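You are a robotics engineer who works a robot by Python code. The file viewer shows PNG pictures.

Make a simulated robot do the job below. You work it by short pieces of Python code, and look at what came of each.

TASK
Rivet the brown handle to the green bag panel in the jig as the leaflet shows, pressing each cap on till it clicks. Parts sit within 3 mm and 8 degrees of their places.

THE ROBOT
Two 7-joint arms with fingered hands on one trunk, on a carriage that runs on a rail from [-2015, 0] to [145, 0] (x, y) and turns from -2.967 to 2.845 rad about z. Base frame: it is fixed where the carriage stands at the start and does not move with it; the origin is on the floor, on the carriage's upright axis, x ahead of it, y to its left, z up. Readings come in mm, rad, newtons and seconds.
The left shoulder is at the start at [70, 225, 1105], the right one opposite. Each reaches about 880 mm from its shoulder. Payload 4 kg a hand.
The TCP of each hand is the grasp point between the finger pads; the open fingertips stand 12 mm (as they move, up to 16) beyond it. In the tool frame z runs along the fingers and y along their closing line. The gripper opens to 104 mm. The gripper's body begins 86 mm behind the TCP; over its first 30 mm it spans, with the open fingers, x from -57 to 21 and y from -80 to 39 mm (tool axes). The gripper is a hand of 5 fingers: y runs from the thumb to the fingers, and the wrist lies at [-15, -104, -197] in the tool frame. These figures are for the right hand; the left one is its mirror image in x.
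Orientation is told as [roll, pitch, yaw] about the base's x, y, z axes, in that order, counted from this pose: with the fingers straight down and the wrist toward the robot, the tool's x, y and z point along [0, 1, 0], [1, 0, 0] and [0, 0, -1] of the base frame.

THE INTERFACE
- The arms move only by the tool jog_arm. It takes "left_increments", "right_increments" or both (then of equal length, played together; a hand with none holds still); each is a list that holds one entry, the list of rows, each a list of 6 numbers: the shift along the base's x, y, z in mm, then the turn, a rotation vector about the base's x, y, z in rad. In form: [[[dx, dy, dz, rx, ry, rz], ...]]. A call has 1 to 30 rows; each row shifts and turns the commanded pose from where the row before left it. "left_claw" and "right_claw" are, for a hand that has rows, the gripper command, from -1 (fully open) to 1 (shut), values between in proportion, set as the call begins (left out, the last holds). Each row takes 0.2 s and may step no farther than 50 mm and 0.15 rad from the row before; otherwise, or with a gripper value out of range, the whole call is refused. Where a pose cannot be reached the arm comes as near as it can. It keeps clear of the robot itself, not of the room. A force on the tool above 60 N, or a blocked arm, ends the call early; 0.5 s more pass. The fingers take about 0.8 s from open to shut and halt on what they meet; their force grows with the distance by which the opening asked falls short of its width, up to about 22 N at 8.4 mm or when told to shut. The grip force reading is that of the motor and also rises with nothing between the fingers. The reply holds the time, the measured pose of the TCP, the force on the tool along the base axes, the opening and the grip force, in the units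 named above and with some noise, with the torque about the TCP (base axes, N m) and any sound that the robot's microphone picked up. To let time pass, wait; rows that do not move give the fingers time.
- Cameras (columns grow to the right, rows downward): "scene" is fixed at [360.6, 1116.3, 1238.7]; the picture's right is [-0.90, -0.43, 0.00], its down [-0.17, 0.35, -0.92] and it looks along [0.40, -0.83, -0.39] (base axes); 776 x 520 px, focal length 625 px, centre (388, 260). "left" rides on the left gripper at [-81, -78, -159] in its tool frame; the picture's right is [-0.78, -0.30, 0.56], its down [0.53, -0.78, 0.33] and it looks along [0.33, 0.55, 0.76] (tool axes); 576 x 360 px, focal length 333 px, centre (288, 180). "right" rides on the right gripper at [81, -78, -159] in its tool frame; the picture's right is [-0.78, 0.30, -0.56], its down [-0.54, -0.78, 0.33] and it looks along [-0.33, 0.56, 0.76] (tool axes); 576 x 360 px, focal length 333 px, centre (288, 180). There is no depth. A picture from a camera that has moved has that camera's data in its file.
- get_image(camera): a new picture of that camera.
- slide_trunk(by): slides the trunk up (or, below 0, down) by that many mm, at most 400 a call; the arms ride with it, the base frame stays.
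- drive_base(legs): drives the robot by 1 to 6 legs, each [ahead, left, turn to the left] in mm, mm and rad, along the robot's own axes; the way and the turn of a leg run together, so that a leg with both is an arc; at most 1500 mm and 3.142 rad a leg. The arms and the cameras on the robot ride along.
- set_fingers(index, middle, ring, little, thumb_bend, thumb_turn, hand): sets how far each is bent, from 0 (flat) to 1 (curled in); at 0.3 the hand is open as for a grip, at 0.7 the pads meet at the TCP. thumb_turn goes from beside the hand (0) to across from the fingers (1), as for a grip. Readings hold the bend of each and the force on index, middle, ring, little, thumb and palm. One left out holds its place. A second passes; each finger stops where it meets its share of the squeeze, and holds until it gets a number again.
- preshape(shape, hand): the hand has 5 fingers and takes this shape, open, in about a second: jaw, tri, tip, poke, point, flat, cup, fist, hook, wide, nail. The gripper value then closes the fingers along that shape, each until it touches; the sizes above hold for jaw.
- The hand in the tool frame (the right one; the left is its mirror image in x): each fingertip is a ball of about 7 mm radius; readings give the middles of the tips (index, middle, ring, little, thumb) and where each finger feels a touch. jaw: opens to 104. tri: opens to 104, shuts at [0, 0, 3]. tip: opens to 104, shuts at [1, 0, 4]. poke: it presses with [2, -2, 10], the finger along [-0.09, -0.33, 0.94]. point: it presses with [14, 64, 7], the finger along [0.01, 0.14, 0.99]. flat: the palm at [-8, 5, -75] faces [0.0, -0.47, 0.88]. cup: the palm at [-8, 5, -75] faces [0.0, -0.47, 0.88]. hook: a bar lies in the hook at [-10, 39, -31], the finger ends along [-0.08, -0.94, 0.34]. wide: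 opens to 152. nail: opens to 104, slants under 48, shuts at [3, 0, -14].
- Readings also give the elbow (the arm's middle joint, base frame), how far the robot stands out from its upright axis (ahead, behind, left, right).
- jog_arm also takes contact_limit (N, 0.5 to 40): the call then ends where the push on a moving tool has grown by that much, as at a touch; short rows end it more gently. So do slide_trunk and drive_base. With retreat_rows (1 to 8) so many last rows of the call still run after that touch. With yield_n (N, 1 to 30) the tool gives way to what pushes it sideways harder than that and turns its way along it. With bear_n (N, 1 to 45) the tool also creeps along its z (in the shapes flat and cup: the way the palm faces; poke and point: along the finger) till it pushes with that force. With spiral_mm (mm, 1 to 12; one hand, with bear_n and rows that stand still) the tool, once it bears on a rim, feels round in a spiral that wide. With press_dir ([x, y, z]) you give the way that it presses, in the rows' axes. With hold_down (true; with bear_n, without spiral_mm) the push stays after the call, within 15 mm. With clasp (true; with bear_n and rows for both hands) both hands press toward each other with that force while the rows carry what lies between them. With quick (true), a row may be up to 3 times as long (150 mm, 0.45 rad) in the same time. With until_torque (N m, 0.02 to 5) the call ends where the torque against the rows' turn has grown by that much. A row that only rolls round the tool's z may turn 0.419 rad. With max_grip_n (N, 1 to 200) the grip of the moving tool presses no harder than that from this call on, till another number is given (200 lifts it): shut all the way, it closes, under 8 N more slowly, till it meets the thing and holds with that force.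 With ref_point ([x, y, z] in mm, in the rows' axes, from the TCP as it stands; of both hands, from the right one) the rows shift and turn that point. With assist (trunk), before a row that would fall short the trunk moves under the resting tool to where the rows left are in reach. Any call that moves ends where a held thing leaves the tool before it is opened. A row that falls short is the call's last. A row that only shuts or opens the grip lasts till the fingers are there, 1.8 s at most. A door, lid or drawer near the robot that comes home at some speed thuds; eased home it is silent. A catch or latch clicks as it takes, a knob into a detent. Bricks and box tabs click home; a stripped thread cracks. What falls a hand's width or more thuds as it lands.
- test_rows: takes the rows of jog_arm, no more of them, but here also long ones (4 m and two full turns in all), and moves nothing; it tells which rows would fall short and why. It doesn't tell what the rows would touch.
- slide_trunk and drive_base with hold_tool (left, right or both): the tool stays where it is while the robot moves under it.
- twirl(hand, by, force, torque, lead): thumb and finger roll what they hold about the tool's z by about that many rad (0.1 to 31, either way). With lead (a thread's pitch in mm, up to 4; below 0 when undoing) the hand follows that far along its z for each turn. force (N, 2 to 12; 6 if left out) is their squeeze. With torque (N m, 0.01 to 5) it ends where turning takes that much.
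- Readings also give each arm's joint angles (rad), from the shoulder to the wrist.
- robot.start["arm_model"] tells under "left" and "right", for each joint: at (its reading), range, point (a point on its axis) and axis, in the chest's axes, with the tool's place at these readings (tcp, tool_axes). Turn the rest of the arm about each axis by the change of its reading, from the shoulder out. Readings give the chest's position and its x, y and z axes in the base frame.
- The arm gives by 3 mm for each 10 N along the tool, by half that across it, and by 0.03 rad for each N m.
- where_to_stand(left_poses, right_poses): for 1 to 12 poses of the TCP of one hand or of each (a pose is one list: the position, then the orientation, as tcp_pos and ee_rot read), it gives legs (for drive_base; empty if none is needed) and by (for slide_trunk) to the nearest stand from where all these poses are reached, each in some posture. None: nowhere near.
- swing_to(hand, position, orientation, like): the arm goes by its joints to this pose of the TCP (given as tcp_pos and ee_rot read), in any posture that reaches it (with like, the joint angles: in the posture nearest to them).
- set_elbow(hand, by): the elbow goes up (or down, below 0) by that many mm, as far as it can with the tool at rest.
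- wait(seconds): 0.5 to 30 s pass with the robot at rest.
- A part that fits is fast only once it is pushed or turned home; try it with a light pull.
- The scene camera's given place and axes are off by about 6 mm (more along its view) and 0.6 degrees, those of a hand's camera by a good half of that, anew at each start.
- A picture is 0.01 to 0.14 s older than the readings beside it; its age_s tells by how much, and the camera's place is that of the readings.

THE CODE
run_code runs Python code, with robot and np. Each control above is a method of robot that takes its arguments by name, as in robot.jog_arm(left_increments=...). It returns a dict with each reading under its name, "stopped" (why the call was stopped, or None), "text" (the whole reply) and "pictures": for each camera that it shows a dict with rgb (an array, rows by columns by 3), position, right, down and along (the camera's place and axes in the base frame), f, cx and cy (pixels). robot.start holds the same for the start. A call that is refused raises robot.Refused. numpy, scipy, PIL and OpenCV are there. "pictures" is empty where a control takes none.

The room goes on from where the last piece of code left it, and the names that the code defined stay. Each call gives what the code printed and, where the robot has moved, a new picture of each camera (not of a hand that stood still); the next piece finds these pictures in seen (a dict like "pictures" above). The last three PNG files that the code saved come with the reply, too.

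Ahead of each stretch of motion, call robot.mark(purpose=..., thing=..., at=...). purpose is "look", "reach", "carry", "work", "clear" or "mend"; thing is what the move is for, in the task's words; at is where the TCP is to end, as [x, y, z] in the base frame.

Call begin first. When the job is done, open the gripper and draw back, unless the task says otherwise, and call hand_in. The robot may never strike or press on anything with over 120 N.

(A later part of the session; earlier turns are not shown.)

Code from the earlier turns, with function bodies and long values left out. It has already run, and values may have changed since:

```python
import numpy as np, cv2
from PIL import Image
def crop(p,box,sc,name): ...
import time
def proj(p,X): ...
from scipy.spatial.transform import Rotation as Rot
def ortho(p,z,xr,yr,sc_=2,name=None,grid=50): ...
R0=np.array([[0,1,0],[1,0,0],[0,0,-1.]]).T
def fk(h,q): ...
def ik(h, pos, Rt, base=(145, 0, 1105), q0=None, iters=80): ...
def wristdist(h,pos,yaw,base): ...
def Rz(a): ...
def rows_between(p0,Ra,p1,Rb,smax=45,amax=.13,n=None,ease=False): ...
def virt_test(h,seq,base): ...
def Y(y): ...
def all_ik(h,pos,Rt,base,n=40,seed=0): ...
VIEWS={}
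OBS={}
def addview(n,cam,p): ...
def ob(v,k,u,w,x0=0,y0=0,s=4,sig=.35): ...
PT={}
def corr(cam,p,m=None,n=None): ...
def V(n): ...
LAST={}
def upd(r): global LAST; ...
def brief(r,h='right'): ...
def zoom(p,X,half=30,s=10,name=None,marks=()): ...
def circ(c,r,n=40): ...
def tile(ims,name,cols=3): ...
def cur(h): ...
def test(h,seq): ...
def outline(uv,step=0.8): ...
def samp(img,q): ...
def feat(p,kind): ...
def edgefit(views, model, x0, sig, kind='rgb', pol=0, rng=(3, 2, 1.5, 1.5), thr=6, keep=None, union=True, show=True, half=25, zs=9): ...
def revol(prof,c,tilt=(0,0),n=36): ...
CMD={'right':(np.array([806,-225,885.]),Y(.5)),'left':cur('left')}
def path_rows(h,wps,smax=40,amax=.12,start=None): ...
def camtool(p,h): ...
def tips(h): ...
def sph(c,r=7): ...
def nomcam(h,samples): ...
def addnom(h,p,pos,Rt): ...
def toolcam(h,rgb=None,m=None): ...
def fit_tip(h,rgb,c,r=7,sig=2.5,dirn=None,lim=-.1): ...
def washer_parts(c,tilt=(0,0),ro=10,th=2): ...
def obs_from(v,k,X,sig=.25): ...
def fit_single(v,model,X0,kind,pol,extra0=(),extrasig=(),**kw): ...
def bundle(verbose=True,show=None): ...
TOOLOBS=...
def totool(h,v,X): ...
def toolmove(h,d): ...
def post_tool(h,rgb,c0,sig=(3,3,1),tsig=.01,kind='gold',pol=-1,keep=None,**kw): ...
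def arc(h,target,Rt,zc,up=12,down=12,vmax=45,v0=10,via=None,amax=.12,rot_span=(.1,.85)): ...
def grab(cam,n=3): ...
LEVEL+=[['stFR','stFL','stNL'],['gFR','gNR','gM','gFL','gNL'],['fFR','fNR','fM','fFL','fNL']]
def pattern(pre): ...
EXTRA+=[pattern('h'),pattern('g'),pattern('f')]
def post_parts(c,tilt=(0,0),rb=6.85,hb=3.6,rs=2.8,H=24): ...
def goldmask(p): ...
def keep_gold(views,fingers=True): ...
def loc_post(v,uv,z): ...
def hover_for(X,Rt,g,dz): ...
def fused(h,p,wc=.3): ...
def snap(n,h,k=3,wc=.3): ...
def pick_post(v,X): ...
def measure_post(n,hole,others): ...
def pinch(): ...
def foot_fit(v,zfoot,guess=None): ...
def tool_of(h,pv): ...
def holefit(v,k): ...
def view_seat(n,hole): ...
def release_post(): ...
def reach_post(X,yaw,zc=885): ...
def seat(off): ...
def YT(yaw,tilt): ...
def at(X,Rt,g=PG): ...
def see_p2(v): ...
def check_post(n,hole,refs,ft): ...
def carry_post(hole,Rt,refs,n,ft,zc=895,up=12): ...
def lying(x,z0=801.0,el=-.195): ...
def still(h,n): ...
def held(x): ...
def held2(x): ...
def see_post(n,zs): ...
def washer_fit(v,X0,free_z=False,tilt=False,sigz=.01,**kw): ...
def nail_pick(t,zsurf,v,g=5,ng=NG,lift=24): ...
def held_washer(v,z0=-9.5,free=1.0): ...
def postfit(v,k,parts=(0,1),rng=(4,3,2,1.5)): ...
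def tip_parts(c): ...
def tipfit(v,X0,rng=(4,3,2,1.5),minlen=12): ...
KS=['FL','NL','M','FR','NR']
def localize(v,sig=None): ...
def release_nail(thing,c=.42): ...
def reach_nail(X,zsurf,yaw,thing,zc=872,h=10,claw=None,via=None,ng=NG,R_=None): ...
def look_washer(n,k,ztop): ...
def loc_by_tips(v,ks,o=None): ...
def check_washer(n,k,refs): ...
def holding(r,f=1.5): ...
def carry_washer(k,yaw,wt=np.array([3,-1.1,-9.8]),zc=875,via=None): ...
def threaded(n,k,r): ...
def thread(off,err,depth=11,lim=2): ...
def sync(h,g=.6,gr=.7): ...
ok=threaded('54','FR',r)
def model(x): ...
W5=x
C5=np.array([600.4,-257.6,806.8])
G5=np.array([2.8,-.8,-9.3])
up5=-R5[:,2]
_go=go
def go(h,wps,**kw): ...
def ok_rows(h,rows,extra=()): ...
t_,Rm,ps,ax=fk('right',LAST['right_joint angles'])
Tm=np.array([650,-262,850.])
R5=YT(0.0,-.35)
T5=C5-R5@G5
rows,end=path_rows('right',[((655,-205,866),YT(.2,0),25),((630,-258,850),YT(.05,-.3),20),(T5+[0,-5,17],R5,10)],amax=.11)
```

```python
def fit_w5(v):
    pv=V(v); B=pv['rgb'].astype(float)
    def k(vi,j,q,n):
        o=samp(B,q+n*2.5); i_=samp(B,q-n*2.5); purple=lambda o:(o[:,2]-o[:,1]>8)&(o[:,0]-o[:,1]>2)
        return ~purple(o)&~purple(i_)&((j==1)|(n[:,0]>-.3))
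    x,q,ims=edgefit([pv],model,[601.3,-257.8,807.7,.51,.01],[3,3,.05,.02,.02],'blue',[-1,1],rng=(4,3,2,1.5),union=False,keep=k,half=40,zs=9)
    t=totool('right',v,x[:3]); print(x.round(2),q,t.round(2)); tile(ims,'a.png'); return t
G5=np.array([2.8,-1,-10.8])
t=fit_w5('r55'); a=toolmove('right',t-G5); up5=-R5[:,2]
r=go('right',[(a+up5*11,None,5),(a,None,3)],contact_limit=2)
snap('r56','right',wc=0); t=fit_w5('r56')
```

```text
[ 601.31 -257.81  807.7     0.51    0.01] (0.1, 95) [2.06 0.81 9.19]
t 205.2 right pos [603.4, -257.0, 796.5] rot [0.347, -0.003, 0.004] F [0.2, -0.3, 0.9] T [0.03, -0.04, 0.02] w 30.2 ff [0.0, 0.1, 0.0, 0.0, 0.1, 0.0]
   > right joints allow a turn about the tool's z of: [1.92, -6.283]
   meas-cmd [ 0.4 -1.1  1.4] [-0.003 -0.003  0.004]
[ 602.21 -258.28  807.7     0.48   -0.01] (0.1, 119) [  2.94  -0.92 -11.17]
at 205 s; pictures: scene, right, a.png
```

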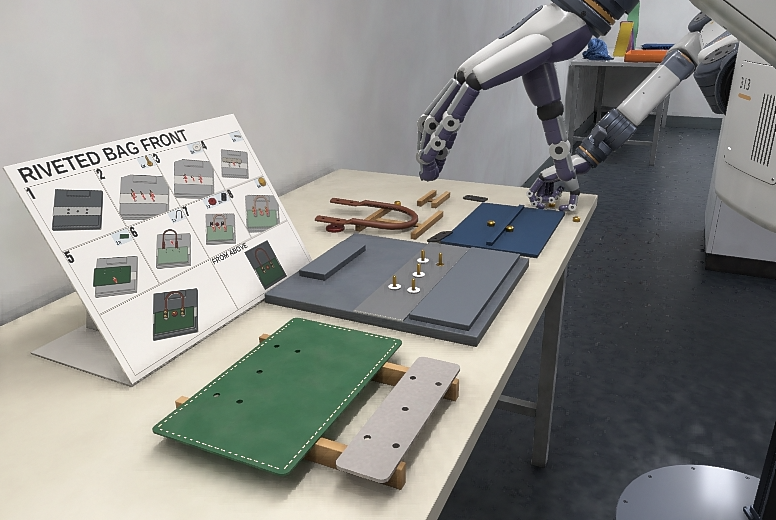

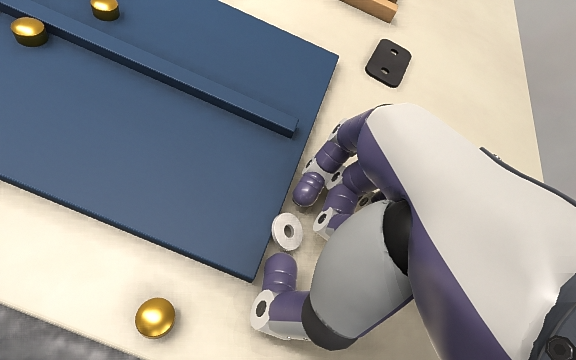

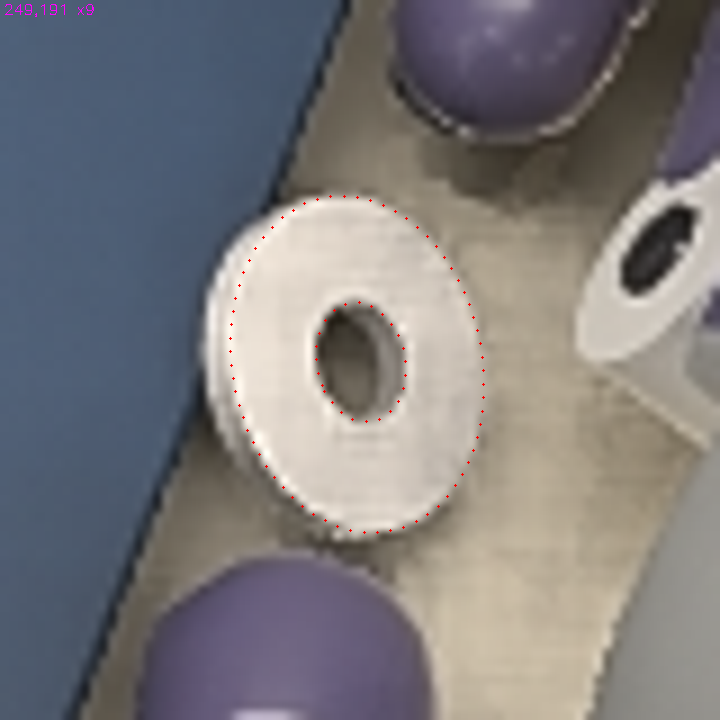

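```python
r=go('right',still('right',3),claw=1,max_grip_n=5); print(r['right_fingertips'][::4])
if holding(r):
    robot.mark(purpose='carry',thing='washer',at=[710,168,822])
    r=go('right',[(CMD['right'][0]+up5*24,None,8)])
snap('r57','right',wc=0)
def held_washer(v,z0=-9.5,free=1.0,ts=.06,t0=(0,0)):
    tc=toolcam('right',V(v)['rgb']); B=tc['rgb'].astype(float)
    def model(x): return [revol([(3.55,0)],x[:3],x[3:5],40),revol([(10,0)],x[:3],x[3:5],60)]
    def k(vi,j,q,n):
        o=samp(B,q+n*2.5); i_=samp(B,q-n*2.5); purple=lambda o:(o[:,2]-o[:,1]>8)&(o[:,0]-o[:,1]>2)
        return ~purple(o)&~purple(i_)&((j==0)|(n@np.array([1,-.3])>.2))
    x,q,ims=edgefit([tc],model,[2.5,-1.2,z0,*t0],[3,3,free,ts,ts],'blue',[1,0],rng=(4,3,2,1.5),keep=k,union=False,half=30,zs=10)
    return x,q,ims[0]
x,q,im=held_washer('r57',-10.3,1,.2); print(x.round(2),q); tile([im],'a.png')
```

```text
t 206.9 right pos [603.1, -257.2, 797.0] rot [0.348, -0.004, 0.007] F [-0.9, -0.5, 1.8] T [-0.01, -0.02, 0.02] w 13.1 ff [6.1, 0.1, 0.0, 0.0, 6.9, 0.0]
   > left_mean force: [-0.14, -0.06, -0.05]
   > right_mean force: [-0.06, -0.69, 0.91]
   > right_touch: [[2.3, 7.9, -10.1], -, -, -, [3.6, -11.0, -8.2]]
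   > right joints allow a turn about the tool's z of: [1.92, -6.283]
   meas-cmd [ 0.1 -1.3  1.9] [-0.002 -0.004  0.007]
[[3.1, 13.6, -12.0], [3.2, -16.5, -15.5]]
t 208.0 right pos [603.3, -265.7, 820.0] rot [0.348, -0.004, 0.007] F [0.4, 0.1, 1.2] T [0.0, -0.01, -0.01] w 12.9 ff [6.0, 0.0, 0.0, 0.0, 5.2, 0.0]
   > right_touch: [[2.0, 7.9, -10.1], -, -, -, [1.3, -11.1, -7.2]]
   > right joints allow a turn about the tool's z of: [2.094, -6.283]
   meas-cmd [ 0.3 -1.6  2.4] [-0.002 -0.004  0.007]
[  4.37  -1.64 -10.16  -0.12  -0.11] (0.11, 87)
at 208 s; pictures: scene, right, a.png
```

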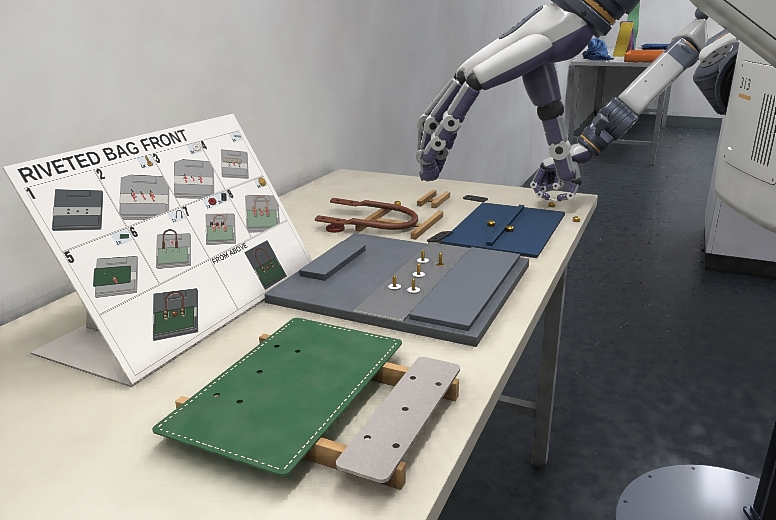

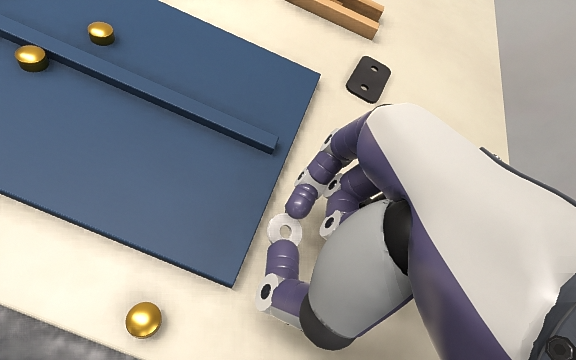

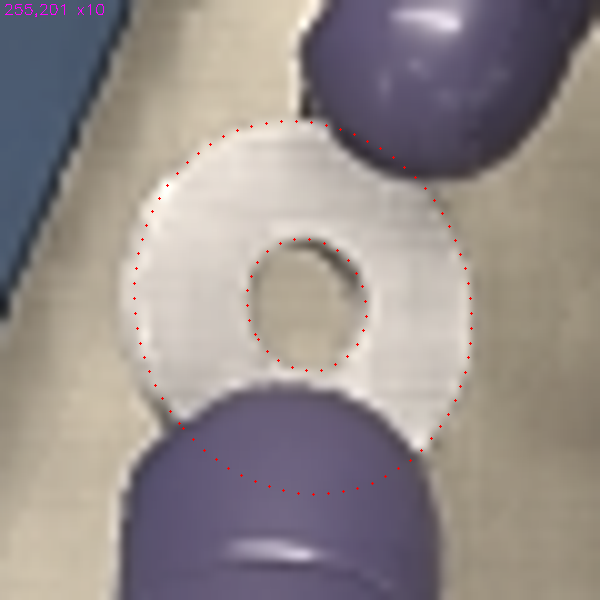

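```python
sync('right')
Rt=Y(.9)@Rot.from_rotvec([.06,.06,0]).as_matrix(); wt=x[:3]; T_=PT['tNR']+[0,0,8]-Rt@wt
rr=arc('right',T_,Rt,875,up=8,down=20,v0=8,vmax=40,via=[(690,-220,875)],rot_span=(.1,.85))
if ok_rows('right',rr[0],[[0,0,-20,0,0,0]]):
    r=go('right',rr); print(r['right_joint angles'],r['right_elbow'])
    if not r['stopped']: off,err=check_washer('58','NR',['FL','NL','M'])
```

```text
t 212.5 right pos [710.0, 168.5, 841.3] rot [0.063, 0.061, 0.896] F [0.1, -0.3, -0.2] T [0.0, -0.03, 0.01] w 11.9 ff [12.1, 0.0, 0.0, 0.0, 5.6, 0.1]
   > right_touch: [[2.0, 9.8, -6.9], -, -, -, [-0.3, -9.6, -8.5]]
   > right joints allow a turn about the tool's z of: [2.967, -2.269]
   meas-cmd [-0.8 -0.3  0.3] [ 0.001  0.003 -0.006]
[0.908, 0.449, -0.855, 1.716, 0.805, -1.415, 0.426] [586.2, -204.8, 928.5]
  tip FL [-0.61 -1.55] (0.1, 47)  tip NL [-0.94 -1.45] (0.1, 50)  tip M [-0.94 -1.59] (0.1, 46)
washer in tool [ 3.7  -0.31 -9.61  0.03 -0.18] (0.09, 82) off [-1.13 -1.96 -7.06] arm err [-0.2  1.3 -0.3]
at 213 s; pictures: scene, right, a.png
```

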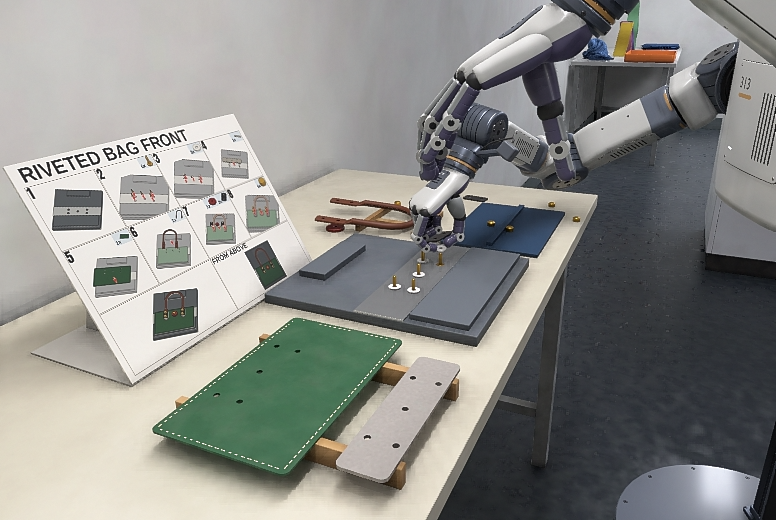

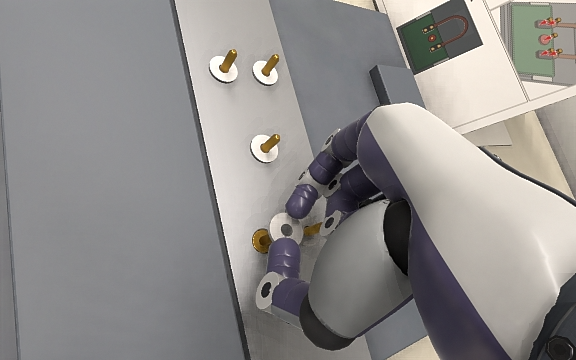

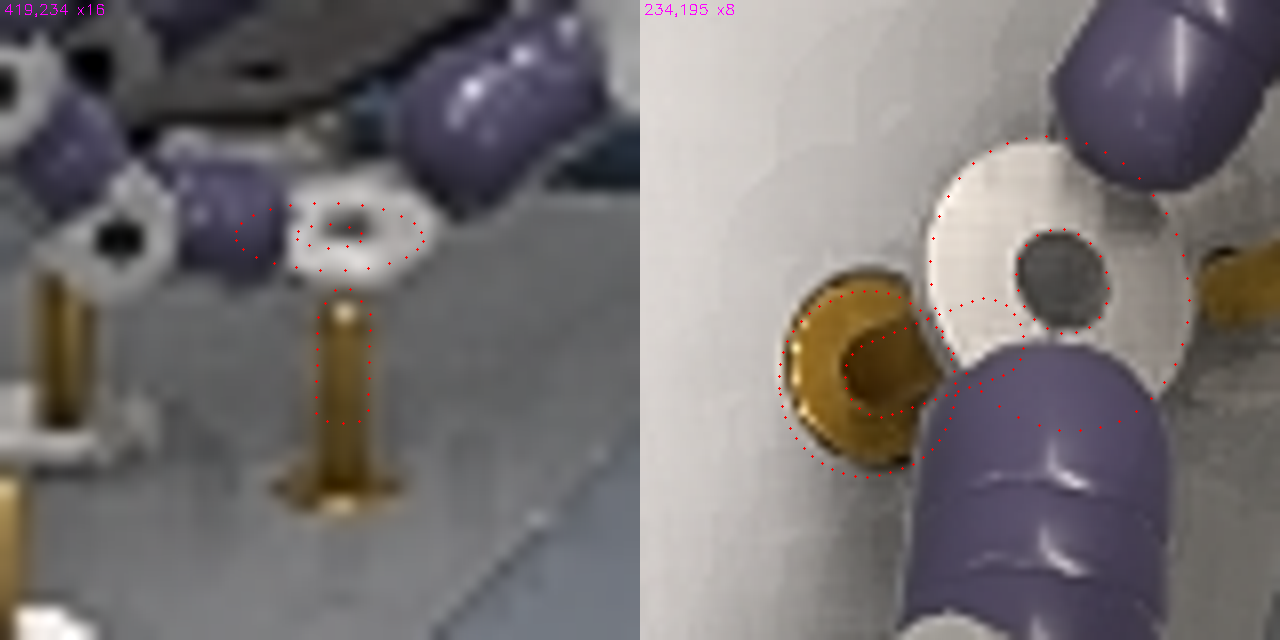

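```python
r=thread([-.7,-1.1,-7.1],[-.2,.5,0],depth=10)
ok=threaded('59','NR',r)
```

```text
t 214.6 right pos [709.4, 169.0, 825.3] rot [0.062, 0.06, 0.894] F [0.6, 0.0, -0.5] T [0.0, -0.03, 0.03] w 11.8 ff [10.3, 0.0, 0.0, 0.0, 5.4, 0.0]
   > right_touch: [[1.8, 8.8, -8.5], -, -, -, [-0.6, -9.1, -6.7]]
   > right joints allow a turn about the tool's z of: [2.967, -2.269]
   meas-cmd [-0.6  1.2  1.4] [ 0.001  0.002 -0.008]
gold at tip 0.41
at 215 s; pictures: scene, right, t.png
```

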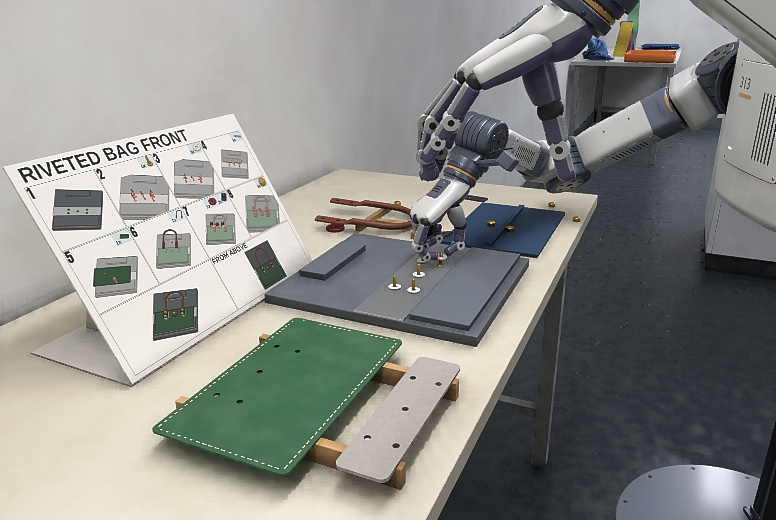

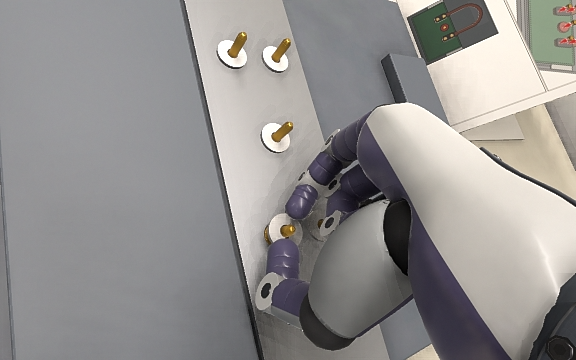

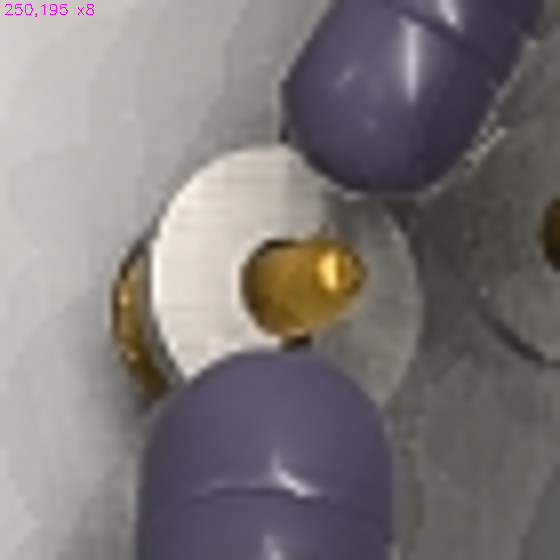

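```python
addview('l59','left',grab('left',3)); addnom('left',VIEWS['l59'][1],*cur('left'))
def holefit2(v,X0,r0=3.7,kind='gray',pol=1,sr=.4,**kw):
    return fit_single(v,lambda c,r_:[circ(c,r_,40)],X0,kind,pol,[r0],[sr],rng=kw.pop('rng',(3,2,1.5)),half=12,zs=8,**kw)
for v in ['l6','l59']:
    for k in ['f'+a for a in KS]+['g'+a for a in KS]:
        X,e,q,im=holefit2(v,PT[k]); print(v,k,(X-PT[k])[:2].round(2),e.round(2),q,end=' | ')
    print()
im1=ortho(V('l6'),831,(540,860),(420,760),3,None,0); im2=ortho(V('s0'),831,(540,860),(420,760),3,None,0)
Image.fromarray(im1).save('a.png')
def edges_along(im,axis,idx,lo,hi,val0,sc_=3):
    g=im.astype(float); line=g[:,idx-6:idx+6].mean(1) if axis==0 else g[idx-6:idx+6].mean(0)
    d=np.linalg.norm(np.diff(line,axis=0),axis=1); from scipy.signal import find_peaks
    pk,_=find_peaks(d,height=4,distance=4); return [(round(val0-(p+.5)/sc_,1),int(d[p])) for p in pk]
for im in (im1,im2):
    print('x edges at y=560',edges_along(im,0,(760-560)*3,0,0,860))
    print('y edges at x=592',edges_along(im,1,(860-600)*3,0,0,760))
    print('y edges at x=720',edges_along(im,1,(860-720)*3,0,0,760))
```

```text
l6 fFL [-0.4  -0.27] [3.36] (0.08, 18) | l6 fNL [-0.33 -0.09] [3.27] (0.08, 18) | l6 fM [-0.43 -0.19] [3.43] (0.03, 20) | l6 fFR [-0.4  -0.07] [3.4] (0.03, 22) | l6 fNR [-0.28 -0.08] [3.49] (0.1, 23) | l6 gFL [-0.45 -0.31] [3.2] (0.06, 13) | l6 gNL [-0.32 -0.14] [3.04] (0.1, 13) | l6 gM [-0.56 -0.28] [3.3] (0.03, 15) | l6 gFR [-0.5  -0.07] [3.29] (0.05, 16) | l6 gNR [-0.52 -0.22] [3.39] (0.09, 17) | 
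l59 fFL [ 0.68 -0.07] [3.27] (0.08, 17) | l59 fNL [ 0.78 -0.13] [3.42] (0.08, 19) | l59 fM [ 0.92 -0.26] [3.46] (0.05, 20) | l59 fFR [ 1.1  -0.11] [3.53] (0.02, 22) | l59 fNR [ 1.07 -0.1 ] [3.4] (0.03, 22) | l59 gFL [1.11 0.21] [3.1] (0.02, 13) | l59 gNL [1.02 0.26] [3.07] (0.07, 13) | l59 gM [1.12 0.08] [3.34] (0.04, 15) | l59 gFR [1.53 0.09] [3.62] (0.07, 17) | l59 gNR [1.11 0.03] [3.4] (0.0, 17) | 
x edges at y=560 [(np.float64(824.2), 5), (np.float64(821.2), 35), (np.float64(817.8), 28), (np.float64(815.2), 26), (np.float64(659.8), 40), (np.float64(657.8), 40), (np.float64(654.8), 4), (np.float64(652.2), 19), (np.float64(649.5), 5), (np.float64(641.5), 28), (np.float64(619.2), 4), (np.float64(564.8), 4), (np.float64(562.8), 31), (np.float64(560.5), 5), (np.float64(555.5), 23)]
y edges at x=592 [(np.float64(700.5), 15), (np.float64(480.5), 12), (np.float64(474.8), 4), (np.float64(466.5), 4)]
y edges at x=720 [(np.float64(732.2), 8), (np.float64(729.5), 38), (np.float64(725.5), 35), (np.float64(723.2), 34), (np.float64(458.8), 4), (np.float64(456.8), 39), (np.float64(455.2), 44), (np.float64(450.5), 29), (np.float64(449.2), 4)]
x edges at y=560 [(np.float64(823.8), 8), (np.float64(821.2), 53), (np.float64(817.5), 33), (np.float64(814.8), 28), (np.float64(812.8), 4), (np.float64(661.5), 9), (np.float64(659.8), 63), (np.float64(658.2), 56), (np.float64(656.5), 6), (np.float64(651.8), 14), (np.float64(648.8), 4), (np.float64(637.5), 15), (np.float64(634.8), 5), (np.float64(632.2), 8), (np.float64(627.8), 4), (np.float64(621.5), 10), (np.float64(619.2), 37), (np.float64(617.5), 5), (np.float64(564.5), 9), (np.float64(562.8), 52), (np.float64(557.8), 4), (np.float64(551.8), 9), (np.float64(549.5), 17), (np.float64(544.8), 13)]
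y edges at x=592 [(np.float64(726.5), 7), (np.float64(706.2), 11), (np.float64(704.8), 32), (np.float64(703.2), 11), (np.float64(701.2), 46), (np.float64(699.5), 9), (np.float64(481.5), 12), (np.float64(436.5), 7), (np.float64(433.2), 35), (np.float64(429.8), 7)]
y edges at x=720 [(np.float64(754.8), 5), (np.float64(752.2), 4), (np.float64(745.2), 4), (np.float64(734.8), 7), (np.float64(732.5), 15), (np.float64(730.8), 4), (np.float64(729.5), 7), (np.float64(727.8), 53), (np.float64(725.8), 53), (np.float64(724.5), 6), (np.float64(457.2), 4), (np.float64(454.2), 26), (np.float64(450.5), 5), (np.float64(441.2), 4), (np.float64(437.2), 4), (np.float64(433.2), 25), (np.float64(429.8), 7)]
at 215 s; pictures: a.png
```

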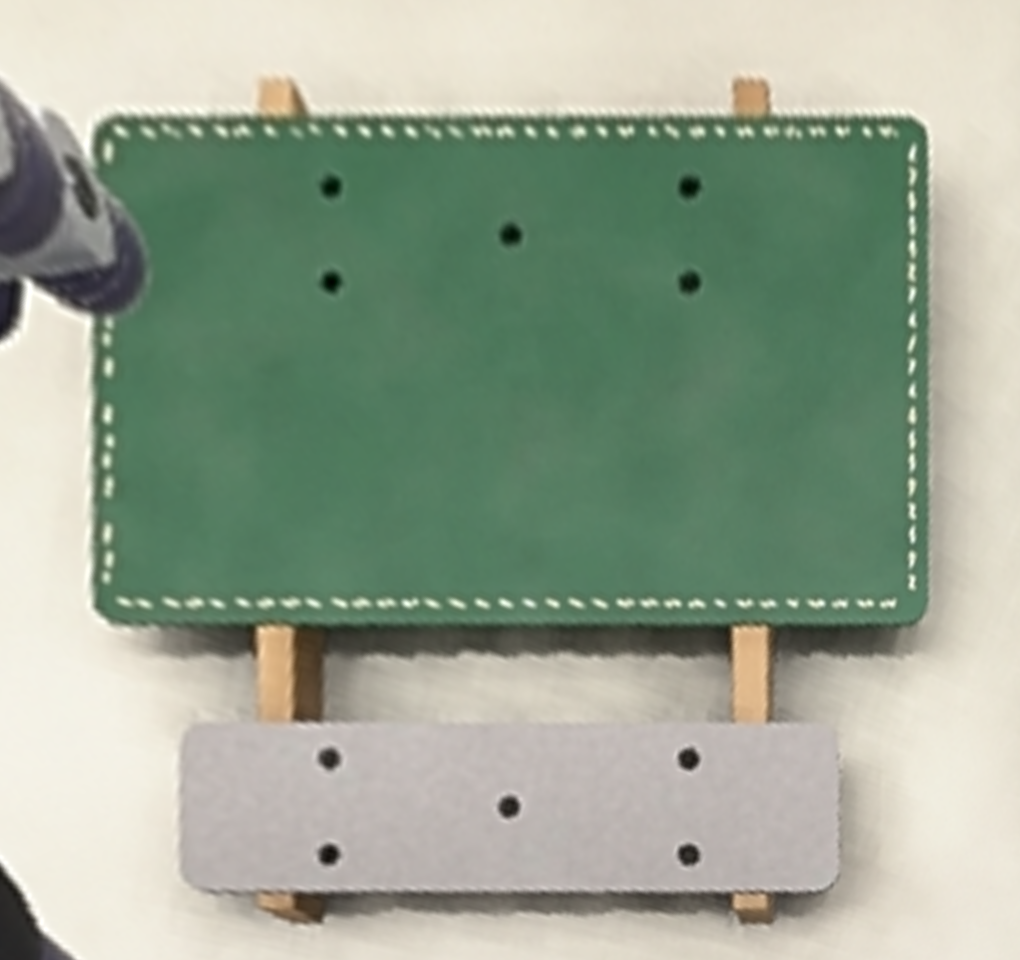

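```python
for v in ['l6','l59']:
    for k in ['f'+a for a in KS]+['g'+a for a in KS]:
        X,e,q,im=holefit2(v,PT[k]+([1,0,0] if v=='l59' else [0,0,0]),3.4,sr=.1); obs_from(v,k,X,.2)
CMD['left']=cur('left')
print(test('left',[((591,587,850),Y(0)),((591,587,831),Y(0)),((591,587,880),Y(0)),((723,227,880),Y(0)),((723,227,835),Y(0))]))
release_nail('washer')
sync('right')
rr=arc('right',(715,10,905),Y(1.15),905,up=22,v0=9,vmax=30); ll=arc('left',(591.5,587,858),Y(0),1098,down=40,v0=12,vmax=35)
robot.mark(purpose='reach',thing='stiffener strip',at=[591,587,832])
if ok_rows('right',rr[0]) and ok_rows('left',ll[0],[[0,0,-27,0,0,0]]):
    r=go('left',ll,claw=-.42,other=(rr,None)); print(r['left_fingertips'],r['left_joint angles'],r['left_elbow'])
    snap('l60','left'); snap('r60','right'); addview('s60','scene',grab('scene',4))
    crop(V('r60'),(130,0,330,150),7,'a.png')
```

```text
every row is in reach
open 30.8 [0.0, 0.0, 0.1, 0.0, 0.1, 0.0]
t 218.8 left pos [591.6, 586.8, 857.4] rot [0.002, 0.001, 0.004] F [0.0, 0.5, 0.2] T [-0.01, 0.0, 0.0] w 72.5 ff [0.1, 0.0, 0.0, 0.1, 0.0, 0.0]
   > left joints allow a turn about the tool's z of: [1.396, -2.967]
   > right joints allow a turn about the tool's z of: [2.967, -3.142]
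   meas-cmd [ 0.1 -0.2 -0.6] [0.002 0.001 0.004]
t 218.8 right pos [712.8, 10.8, 903.9] rot [0.0, -0.001, 1.147] F [1.4, 0.0, -0.8] T [0.01, 0.0, 0.0] w 30.8 ff [0.1, 0.0, 0.0, 0.0, 0.1, 0.0]
   > left joints allow a turn about the tool's z of: [1.396, -2.967]
   > right joints allow a turn about the tool's z of: [2.967, -3.142]
   meas-cmd [-2.2  0.8 -1.1] [ 0.001 -0.    -0.003]
[[-6.5, 43.7, 4.8], [11.0, 44.3, 4.2], [26.3, 44.8, 0.6], [43.9, 45.3, -13.1], [0.0, -44.6, 2.5]] [1.079, 1.037, -1.012, 1.454, 1.354, -1.019, -0.068] [172.4, 562.0, 1028.0]
at 219 s; pictures: scene, right, left, a.png
```

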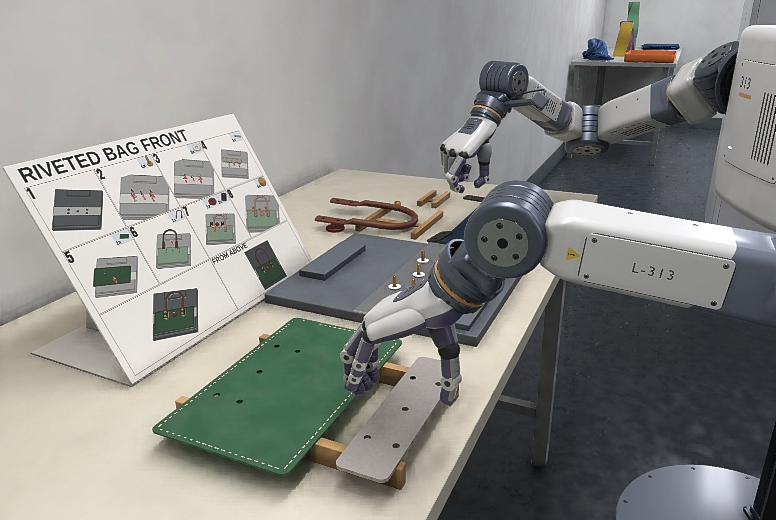

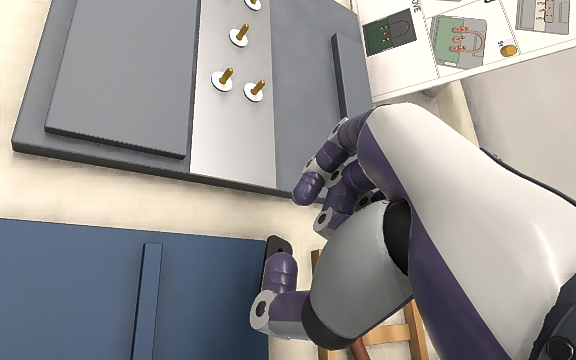

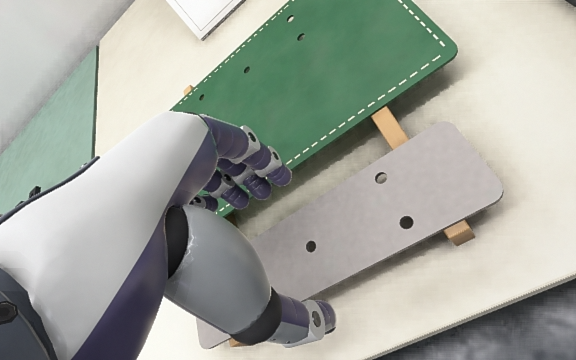

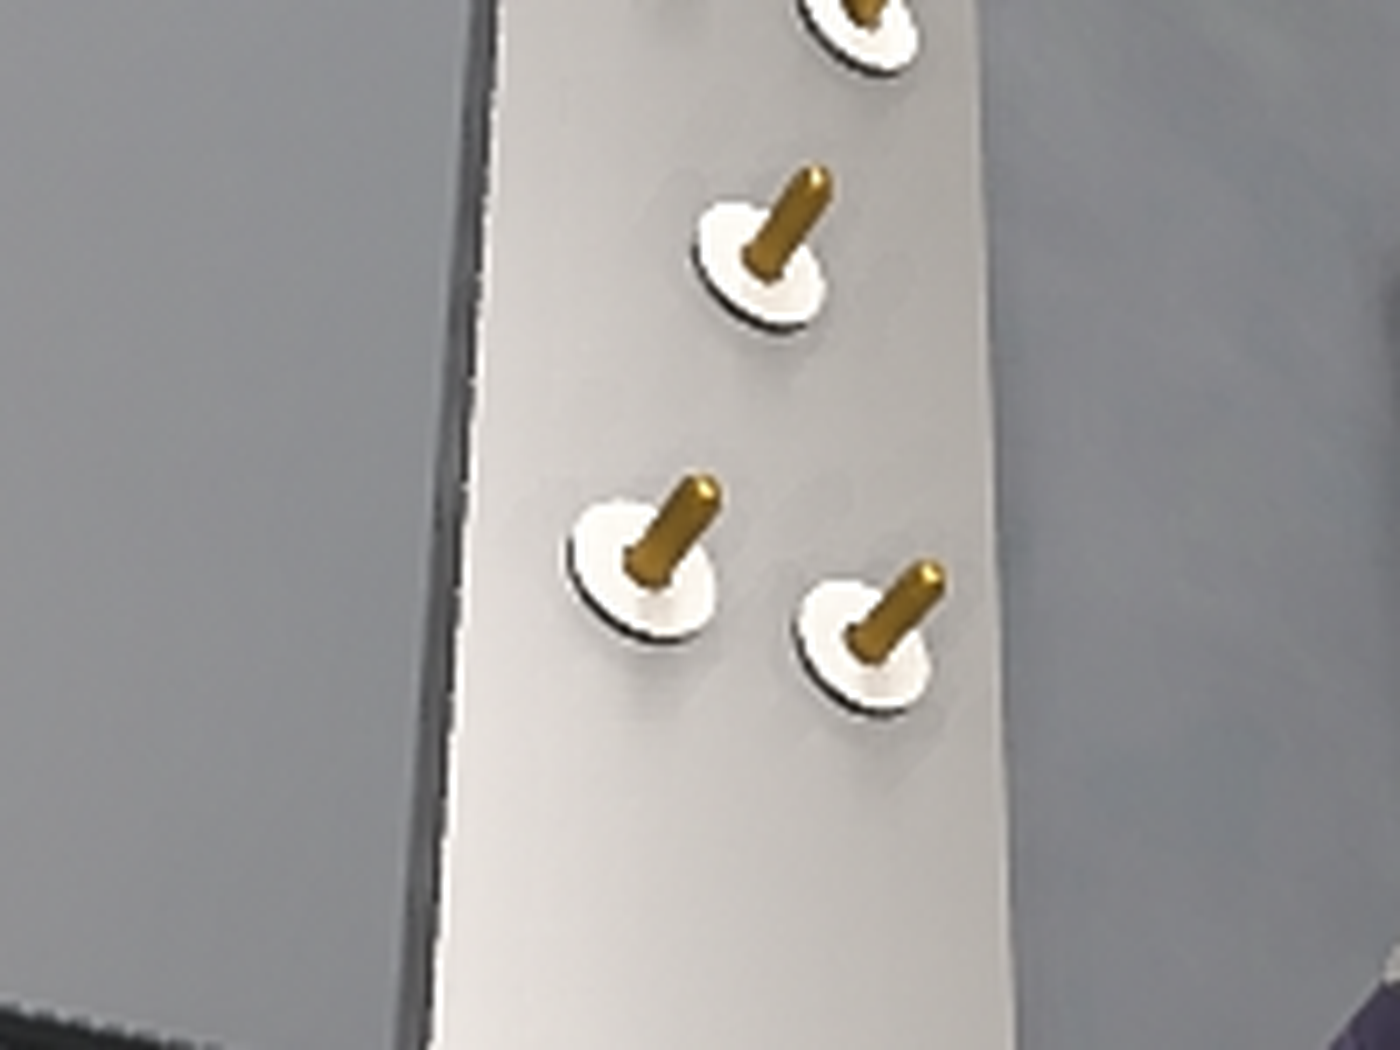

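```python
o=[]
for k in ['fM','fFR','fNR','gFR','gNR','gM','gFL']:
    X,e,q,im=holefit2('l60',PT[k],3.5,sr=.1,rng=(4,3,2,1.5)); print(k,(X-PT[k])[:2].round(2),e.round(2),q); o.append(im)
    if k in('fM','fNR','fFR','gM','gNR'): obs_from('l60',k,X,.25 if k[0]=='f' else .4)
xx,uv,q,im=fit_tip('left',V('l60')['rgb'],[-6.2,43.8,4.3],r=6.6,dirn=(.8,.6)); print(xx,uv,q); o.append(im)
TOOLOBS.append(('left',np.array([-6.2,43.8,4.3]),uv,1.3))
xx,uv,q,im=fit_tip('left',V('l59')['rgb'],[-6,58.5,3],r=6.6,dirn=(.9,.4)); print(xx,uv,q); o.append(im)
TOOLOBS.append(('left',np.array([-6,58.7,3.]),uv,1.5))
tile(o,'a.png',5)
for k in KS: PT['u'+k]=PT['t'+k].copy()
for v,ks in {'r50':['FL','NL'],'r53':['FL','NL','M'],'r54':['FL','NL','M'],'r58':['FL','NL','M'],'r59':['FL','NL','M'],'r60':['M','FR','NR'],'s55':['FL','NL','M','FR']}.items():
    for k in ks:
        OBS.pop((v,'t'+k),None)
        X,q,im=tipfit(v,PT['t'+k],rng=(4,3,2,1.5) if v[0]=='r' else (1.5,1.5,1)); print(v,k,(X-PT['t'+k])[:2].round(2),q,end=' | ')
        if q[1]>=8: obs_from(v,'u'+k,X,.25 if v[0]=='r' else .45)
    print()
LEVEL.append(['u'+k for k in KS]+['tM'])
EXTRA.append(lambda D:np.concatenate([(D['u'+k][:2]-D['h'+k][:2])/.4 for k in KS]))
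crop(V('r60'),(0,0,380,230),4,'b.png')
```

```text
fM [ 0.26 -0.75] [3.69] (0.08, 42)
fFR [ 0.17 -0.66] [3.77] (0.1, 47)
fNR [ 0.34 -0.68] [3.72] (0.01, 53)
gFR [1.94 0.52] [2.2] (0.23, 16)
gNR [-0.03 -0.8 ] [3.75] (0.06, 25)
gM [ 0.16 -0.81] [3.57] (0.1, 24)
gFL [ 0.54 -0.57] [3.47] (0.1, 21)
[-1.69  0.22  7.37] [281.03891179 175.51658563] (0.28, 46)
[-1.81  0.15  7.05] [273.48051828 158.23266972] (0.11, 41)
r50 FL [ 0.49 -0.02] (0.09, 48) | r50 NL [-0.31 -0.04] (0.11, 51) | 
r53 FL [0.45 0.03] (0.11, 52) | r53 NL [-0.25  0.03] (0.19, 55) | r53 M [-0.21 -0.58] (0.1, 50) | 
r54 FL [-1.58 -0.86] (0.11, 59) | r54 NL [-1.88 -0.78] (0.11, 64) | r54 M [-1.87 -0.66] (0.1, 57) | 
r58 FL [0.26 0.02] (0.1, 47) | r58 NL [-0.16  0.08] (0.1, 50) | r58 M [-0.1  -0.19] (0.09, 46) | 
r59 FL [-0.42 -1.24] (0.09, 52) | r59 NL [-0.87 -1.24] (0.1, 54) | r59 M [-0.88 -1.38] (0.09, 51) | 
r60 M [ 0.61 -1.16] (0.1, 35) | r60 FR [ 1.57 -0.91] (0.03, 35) | r60 NR [ 0.79 -1.02] (0.09, 36) | 
s55 FL [ 0.82 -0.79] (0.19, 19) | s55 NL [ 0.23 -1.69] (0.2, 18) | s55 M [ 0.66 -3.41] (0.17, 18) | s55 FR [-1.09  3.25] (0.23, 22) |
at 219 s; pictures: b.png
```

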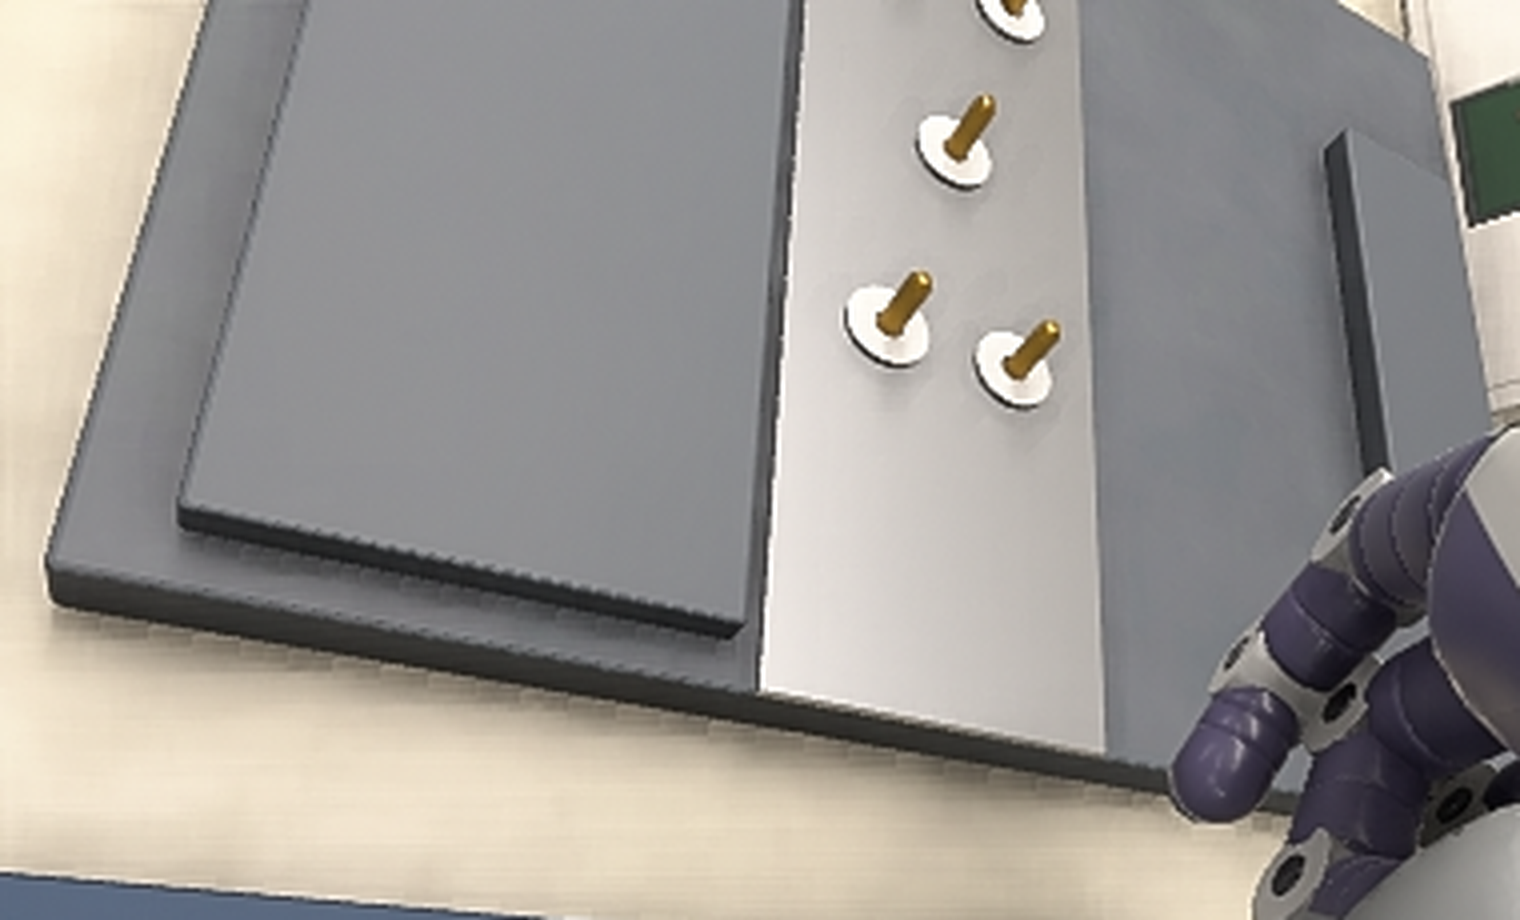

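```python
for k,(u,v) in {'jNR':(47,560),'sNR':(179,500),'stFR':(1106,750),'bNL':(1346,127),'jFL':(1428,57)}.items(): ob('r60',k,u,v,sig=.5)
t0=time.time(); bundle(show=['hM','uFL','uNL','uM','uFR','uNR','gM','fM','fFR','fNR','sNR']); print(time.time()-t0)
for k in ['fM','fFR','fNR']: print(k,totool('left','l60',PT[k]).round(2))
xx,uv,q,im=fit_tip('left',V('l60')['rgb'],[-6.2,43.8,4.3],r=6.6,dirn=(.8,.6)); print(xx,uv,q)
xx2,uv,q,im2=fit_tip('left',V('l60')['rgb'],[0,-44.6,2.5],r=8.3,dirn=(.7,-.7),lim=.3); print(xx2,uv,q)
tile([im,im2],'a.png')
```

```text
scene [-2.0047  0.5561  6.1985  0.0134  0.0069  0.0179] sd [1.3119 1.4198 1.2994 0.0011 0.0011 0.0014]
left [ 0.5494  1.8221 -0.3502 -0.0026 -0.0028 -0.002 ] sd [0.7207 0.6688 0.9088 0.0018 0.0019 0.0015]
right [ 1.4131  3.0513  3.9223 -0.0018  0.0023 -0.0031] sd [0.5583 0.548  0.7638 0.0015 0.0018 0.0012]
  resid l0 jNR [-1.33 -0.22]
  resid l0 bNR [-1.01  0.73]
hM [723.9 230.1 821. ]; uFL [740.2 289.9 842.3]; uNL [708.1 289.5 842.2]; uM [723.7 229.8 842.2]; uFR [740.3 169.9 842.1]; uNR [707.8 169.9 842.1]; gM [784.3 590.1 827.7]; fM [592.3 590.2 829.2]; fFR [608.2 530.2 829.3]; fNR [576.2 530.2 829.3]; sNR [589.1  86.5 826.2]
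10.995728254318237
fM [ 2.99  1.02 28.06]
fFR [-57.07  16.74  27.88]
fNR [-56.93 -15.25  27.89]
[-0.75  0.18  7.31] [281.10211486 175.56308457] (0.24, 46)
[-1.13  2.11  9.18] [317.74026578 318.73933482] (0.17, 63)
at 219 s; pictures: a.png
```

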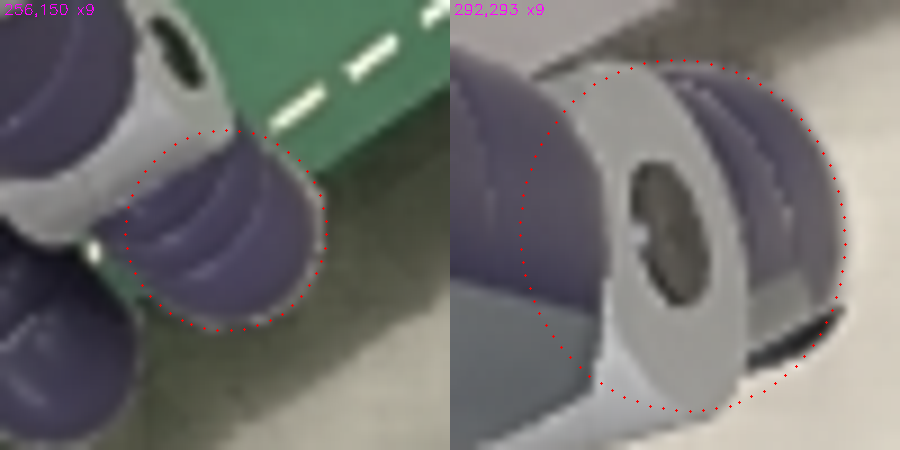

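```python
a=toolmove('left',(0,1.0,26.4))
r=go('left',[(a+[0,0,10],None,9),(a,None,5)],contact_limit=4)
r=go('left',still('left',3),claw=1,max_grip_n=12); print(r['left_fingertips'])
snap('l61','left')
robot.mark(purpose='carry',thing='stiffener strip',at=[724,227,835])
if r['left_finger forces'][4]>4:
    r=go('left',[(CMD['left'][0]+[0,0,6],None,6),(CMD['left'][0]+[0,0,30],None,12)]); print(r['left_fingertips'])
    snap('l62','left'); addview('s62','scene',grab('scene',4))
```

```text
t 220.3 left pos [591.8, 587.1, 829.9] rot [0.0, 0.002, 0.004] F [0.3, 0.4, -0.6] T [0.0, 0.02, 0.0] w 72.5 ff [0.0, 0.0, 0.0, 0.0, 0.0, 0.1]
   > left joints allow a turn about the tool's z of: [1.396, -2.967]
   meas-cmd [-0.7  0.1 -1.7] [-0.     0.002  0.004]
t 222.0 left pos [591.7, 587.2, 830.3] rot [0.002, 0.002, 0.004] F [0.5, 0.4, -0.3] T [0.01, 0.02, 0.05] w 50.7 ff [6.0, 3.5, 1.5, 0.0, 10.8, 0.1]
   > left_mean force: [-0.06, 0.08, 0.05]
   > left_touch: [[-6.3, 27.9, 4.1], [11.5, 27.7, 4.5], [27.7, 26.6, 1.7], -, [-0.6, -27.9, 3.0]]
   > right_mean force: [-0.19, 0.12, 0.02]
   > left joints allow a turn about the tool's z of: [1.396, -2.967]
   meas-cmd [-0.8  0.2 -1.3] [0.002 0.002 0.004]
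[[-6.3, 32.8, 4.0], [10.8, 32.7, 4.1], [27.9, 32.9, 1.4], [43.4, 43.8, -12.4], [-1.4, -32.8, 3.1]]
t 223.1 left pos [591.7, 586.0, 860.7] rot [0.002, 0.001, 0.005] F [-0.2, -0.1, 0.4] T [0.03, 0.0, -0.02] w 50.5 ff [6.0, 3.6, 1.5, 0.1, 11.1, 0.0]
   > left_touch: [[-6.2, 28.1, 3.7], [10.8, 28.1, 3.4], [27.4, 27.3, 3.2], -, [-1.0, -28.7, 3.0]]
   > left joints allow a turn about the tool's z of: [1.396, -2.967]
   meas-cmd [-0.8 -1.  -0.9] [0.002 0.001 0.005]
[[-6.3, 32.8, 4.0], [10.8, 32.7, 4.1], [27.9, 32.9, 1.4], [43.4, 43.8, -12.4], [-1.4, -32.8, 3.1]]
at 223 s; pictures: scene, left
```

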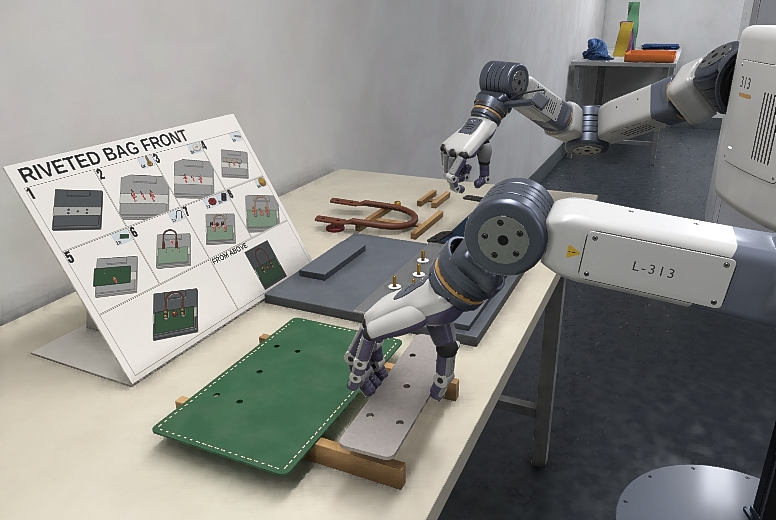

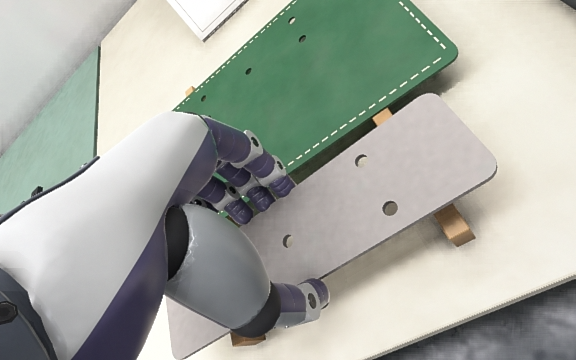

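```python
HOLES={'FL':(16,60),'NL':(-16,60),'M':(0,0),'FR':(16,-60),'NR':(-16,-60)}
def rrect(x0,x1,y0,y1,rc,z=0):
    return np.vstack([circ((cx,cy,z),rc,32) for cx in (x0+rc,x1-rc) for cy in (y0+rc,y1-rc)])
def plate_parts(x,outl,holes,rh=3.65):
    Rm=Rot.from_rotvec(x[3:6]).as_matrix()
    return [outl@Rm.T+x[:3]]+[circ((*HOLES[k],0),rh,40)@Rm.T+x[:3] for k in holes]
STIFF=rrect(-28,28,-110,110,6); PANEL=rrect(-130,40,-140,140,8)
def notfinger(views):
    B=[p['rgb'].astype(float) for p in views]
    def k(vi,j,q,n):
        purple=lambda o:(o[:,2]-o[:,1]>12)&(o[:,0]-o[:,1]>0)&(o.mean(1)<130)
        return ~purple(samp(B[vi],q+n*3))&~purple(samp(B[vi],q-n*3))
    return k
def fit_plate(views,x0,outl,holes,sig=(2,2,1.5,.03,.03,.03),rng=(4,3,2,1.5),kind='rgb',extra=None):
    nf=notfinger(views)
    def k(vi,j,q,n):
        ok=nf(vi,j,q,n)
        if extra is not None: ok&=extra(vi,j,q,n)
        if j==0: ok&=(np.arange(len(q))%3==0)
        return ok
    x,q,_=edgefit(views,lambda x:plate_parts(x,outl,holes),x0,sig,kind,0,rng=rng,keep=k,union=False,show=False,thr=8)
    return x,q
def overlay(p,marks,box=None,s=3):
    box=box or (0,0,p['rgb'].shape[1],p['rgb'].shape[0]); im=np.array(Image.fromarray(p['rgb']).crop(box).resize(((box[2]-box[0])*s,(box[3]-box[1])*s),Image.BICUBIC))
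    for m in marks:
        for a in outline(proj(p,m),2)[0]: cv2.circle(im,(int(round((a[0]-box[0])*s)),int(round((a[1]-box[1])*s))),1,(255,0,0),-1)
    return im
pv=V('l62'); pos,Rt=tool_of('left',pv)
x,q=fit_plate([pv],[*(pos+Rt@[3,0,1.2]),0,0,0],STIFF,['M','FR','NR'],extra=lambda vi,j,q,n:q[:,0]>275); print(x.round(3),q)
tile([overlay(pv,plate_parts(x,STIFF,KS),(220,80,520,340),4)],'a.png')
SP=(Rt.T@(x[:3]-pos),Rt.T@Rot.from_rotvec(x[3:]).as_matrix()); print(SP[0])
UC=np.mean([PT['u'+k] for k in KS],0); print(UC)
Rn=SP[1].T; T_=UC+[0,0,13]-Rn@SP[0]; print(T_,Rot.from_matrix(Rn@R0.T).as_rotvec())
```

```text
[589.219 588.565 867.568   0.075   0.122   0.029] (0.29, 185)
[ 2.49551885 -1.88361118 -6.78355162]
[724.01817863 229.82009179 842.19021888]
[726.6211055  226.78145288 848.88279284] [-0.07427465 -0.12026377 -0.02497397]
at 223 s; pictures: a.png
```

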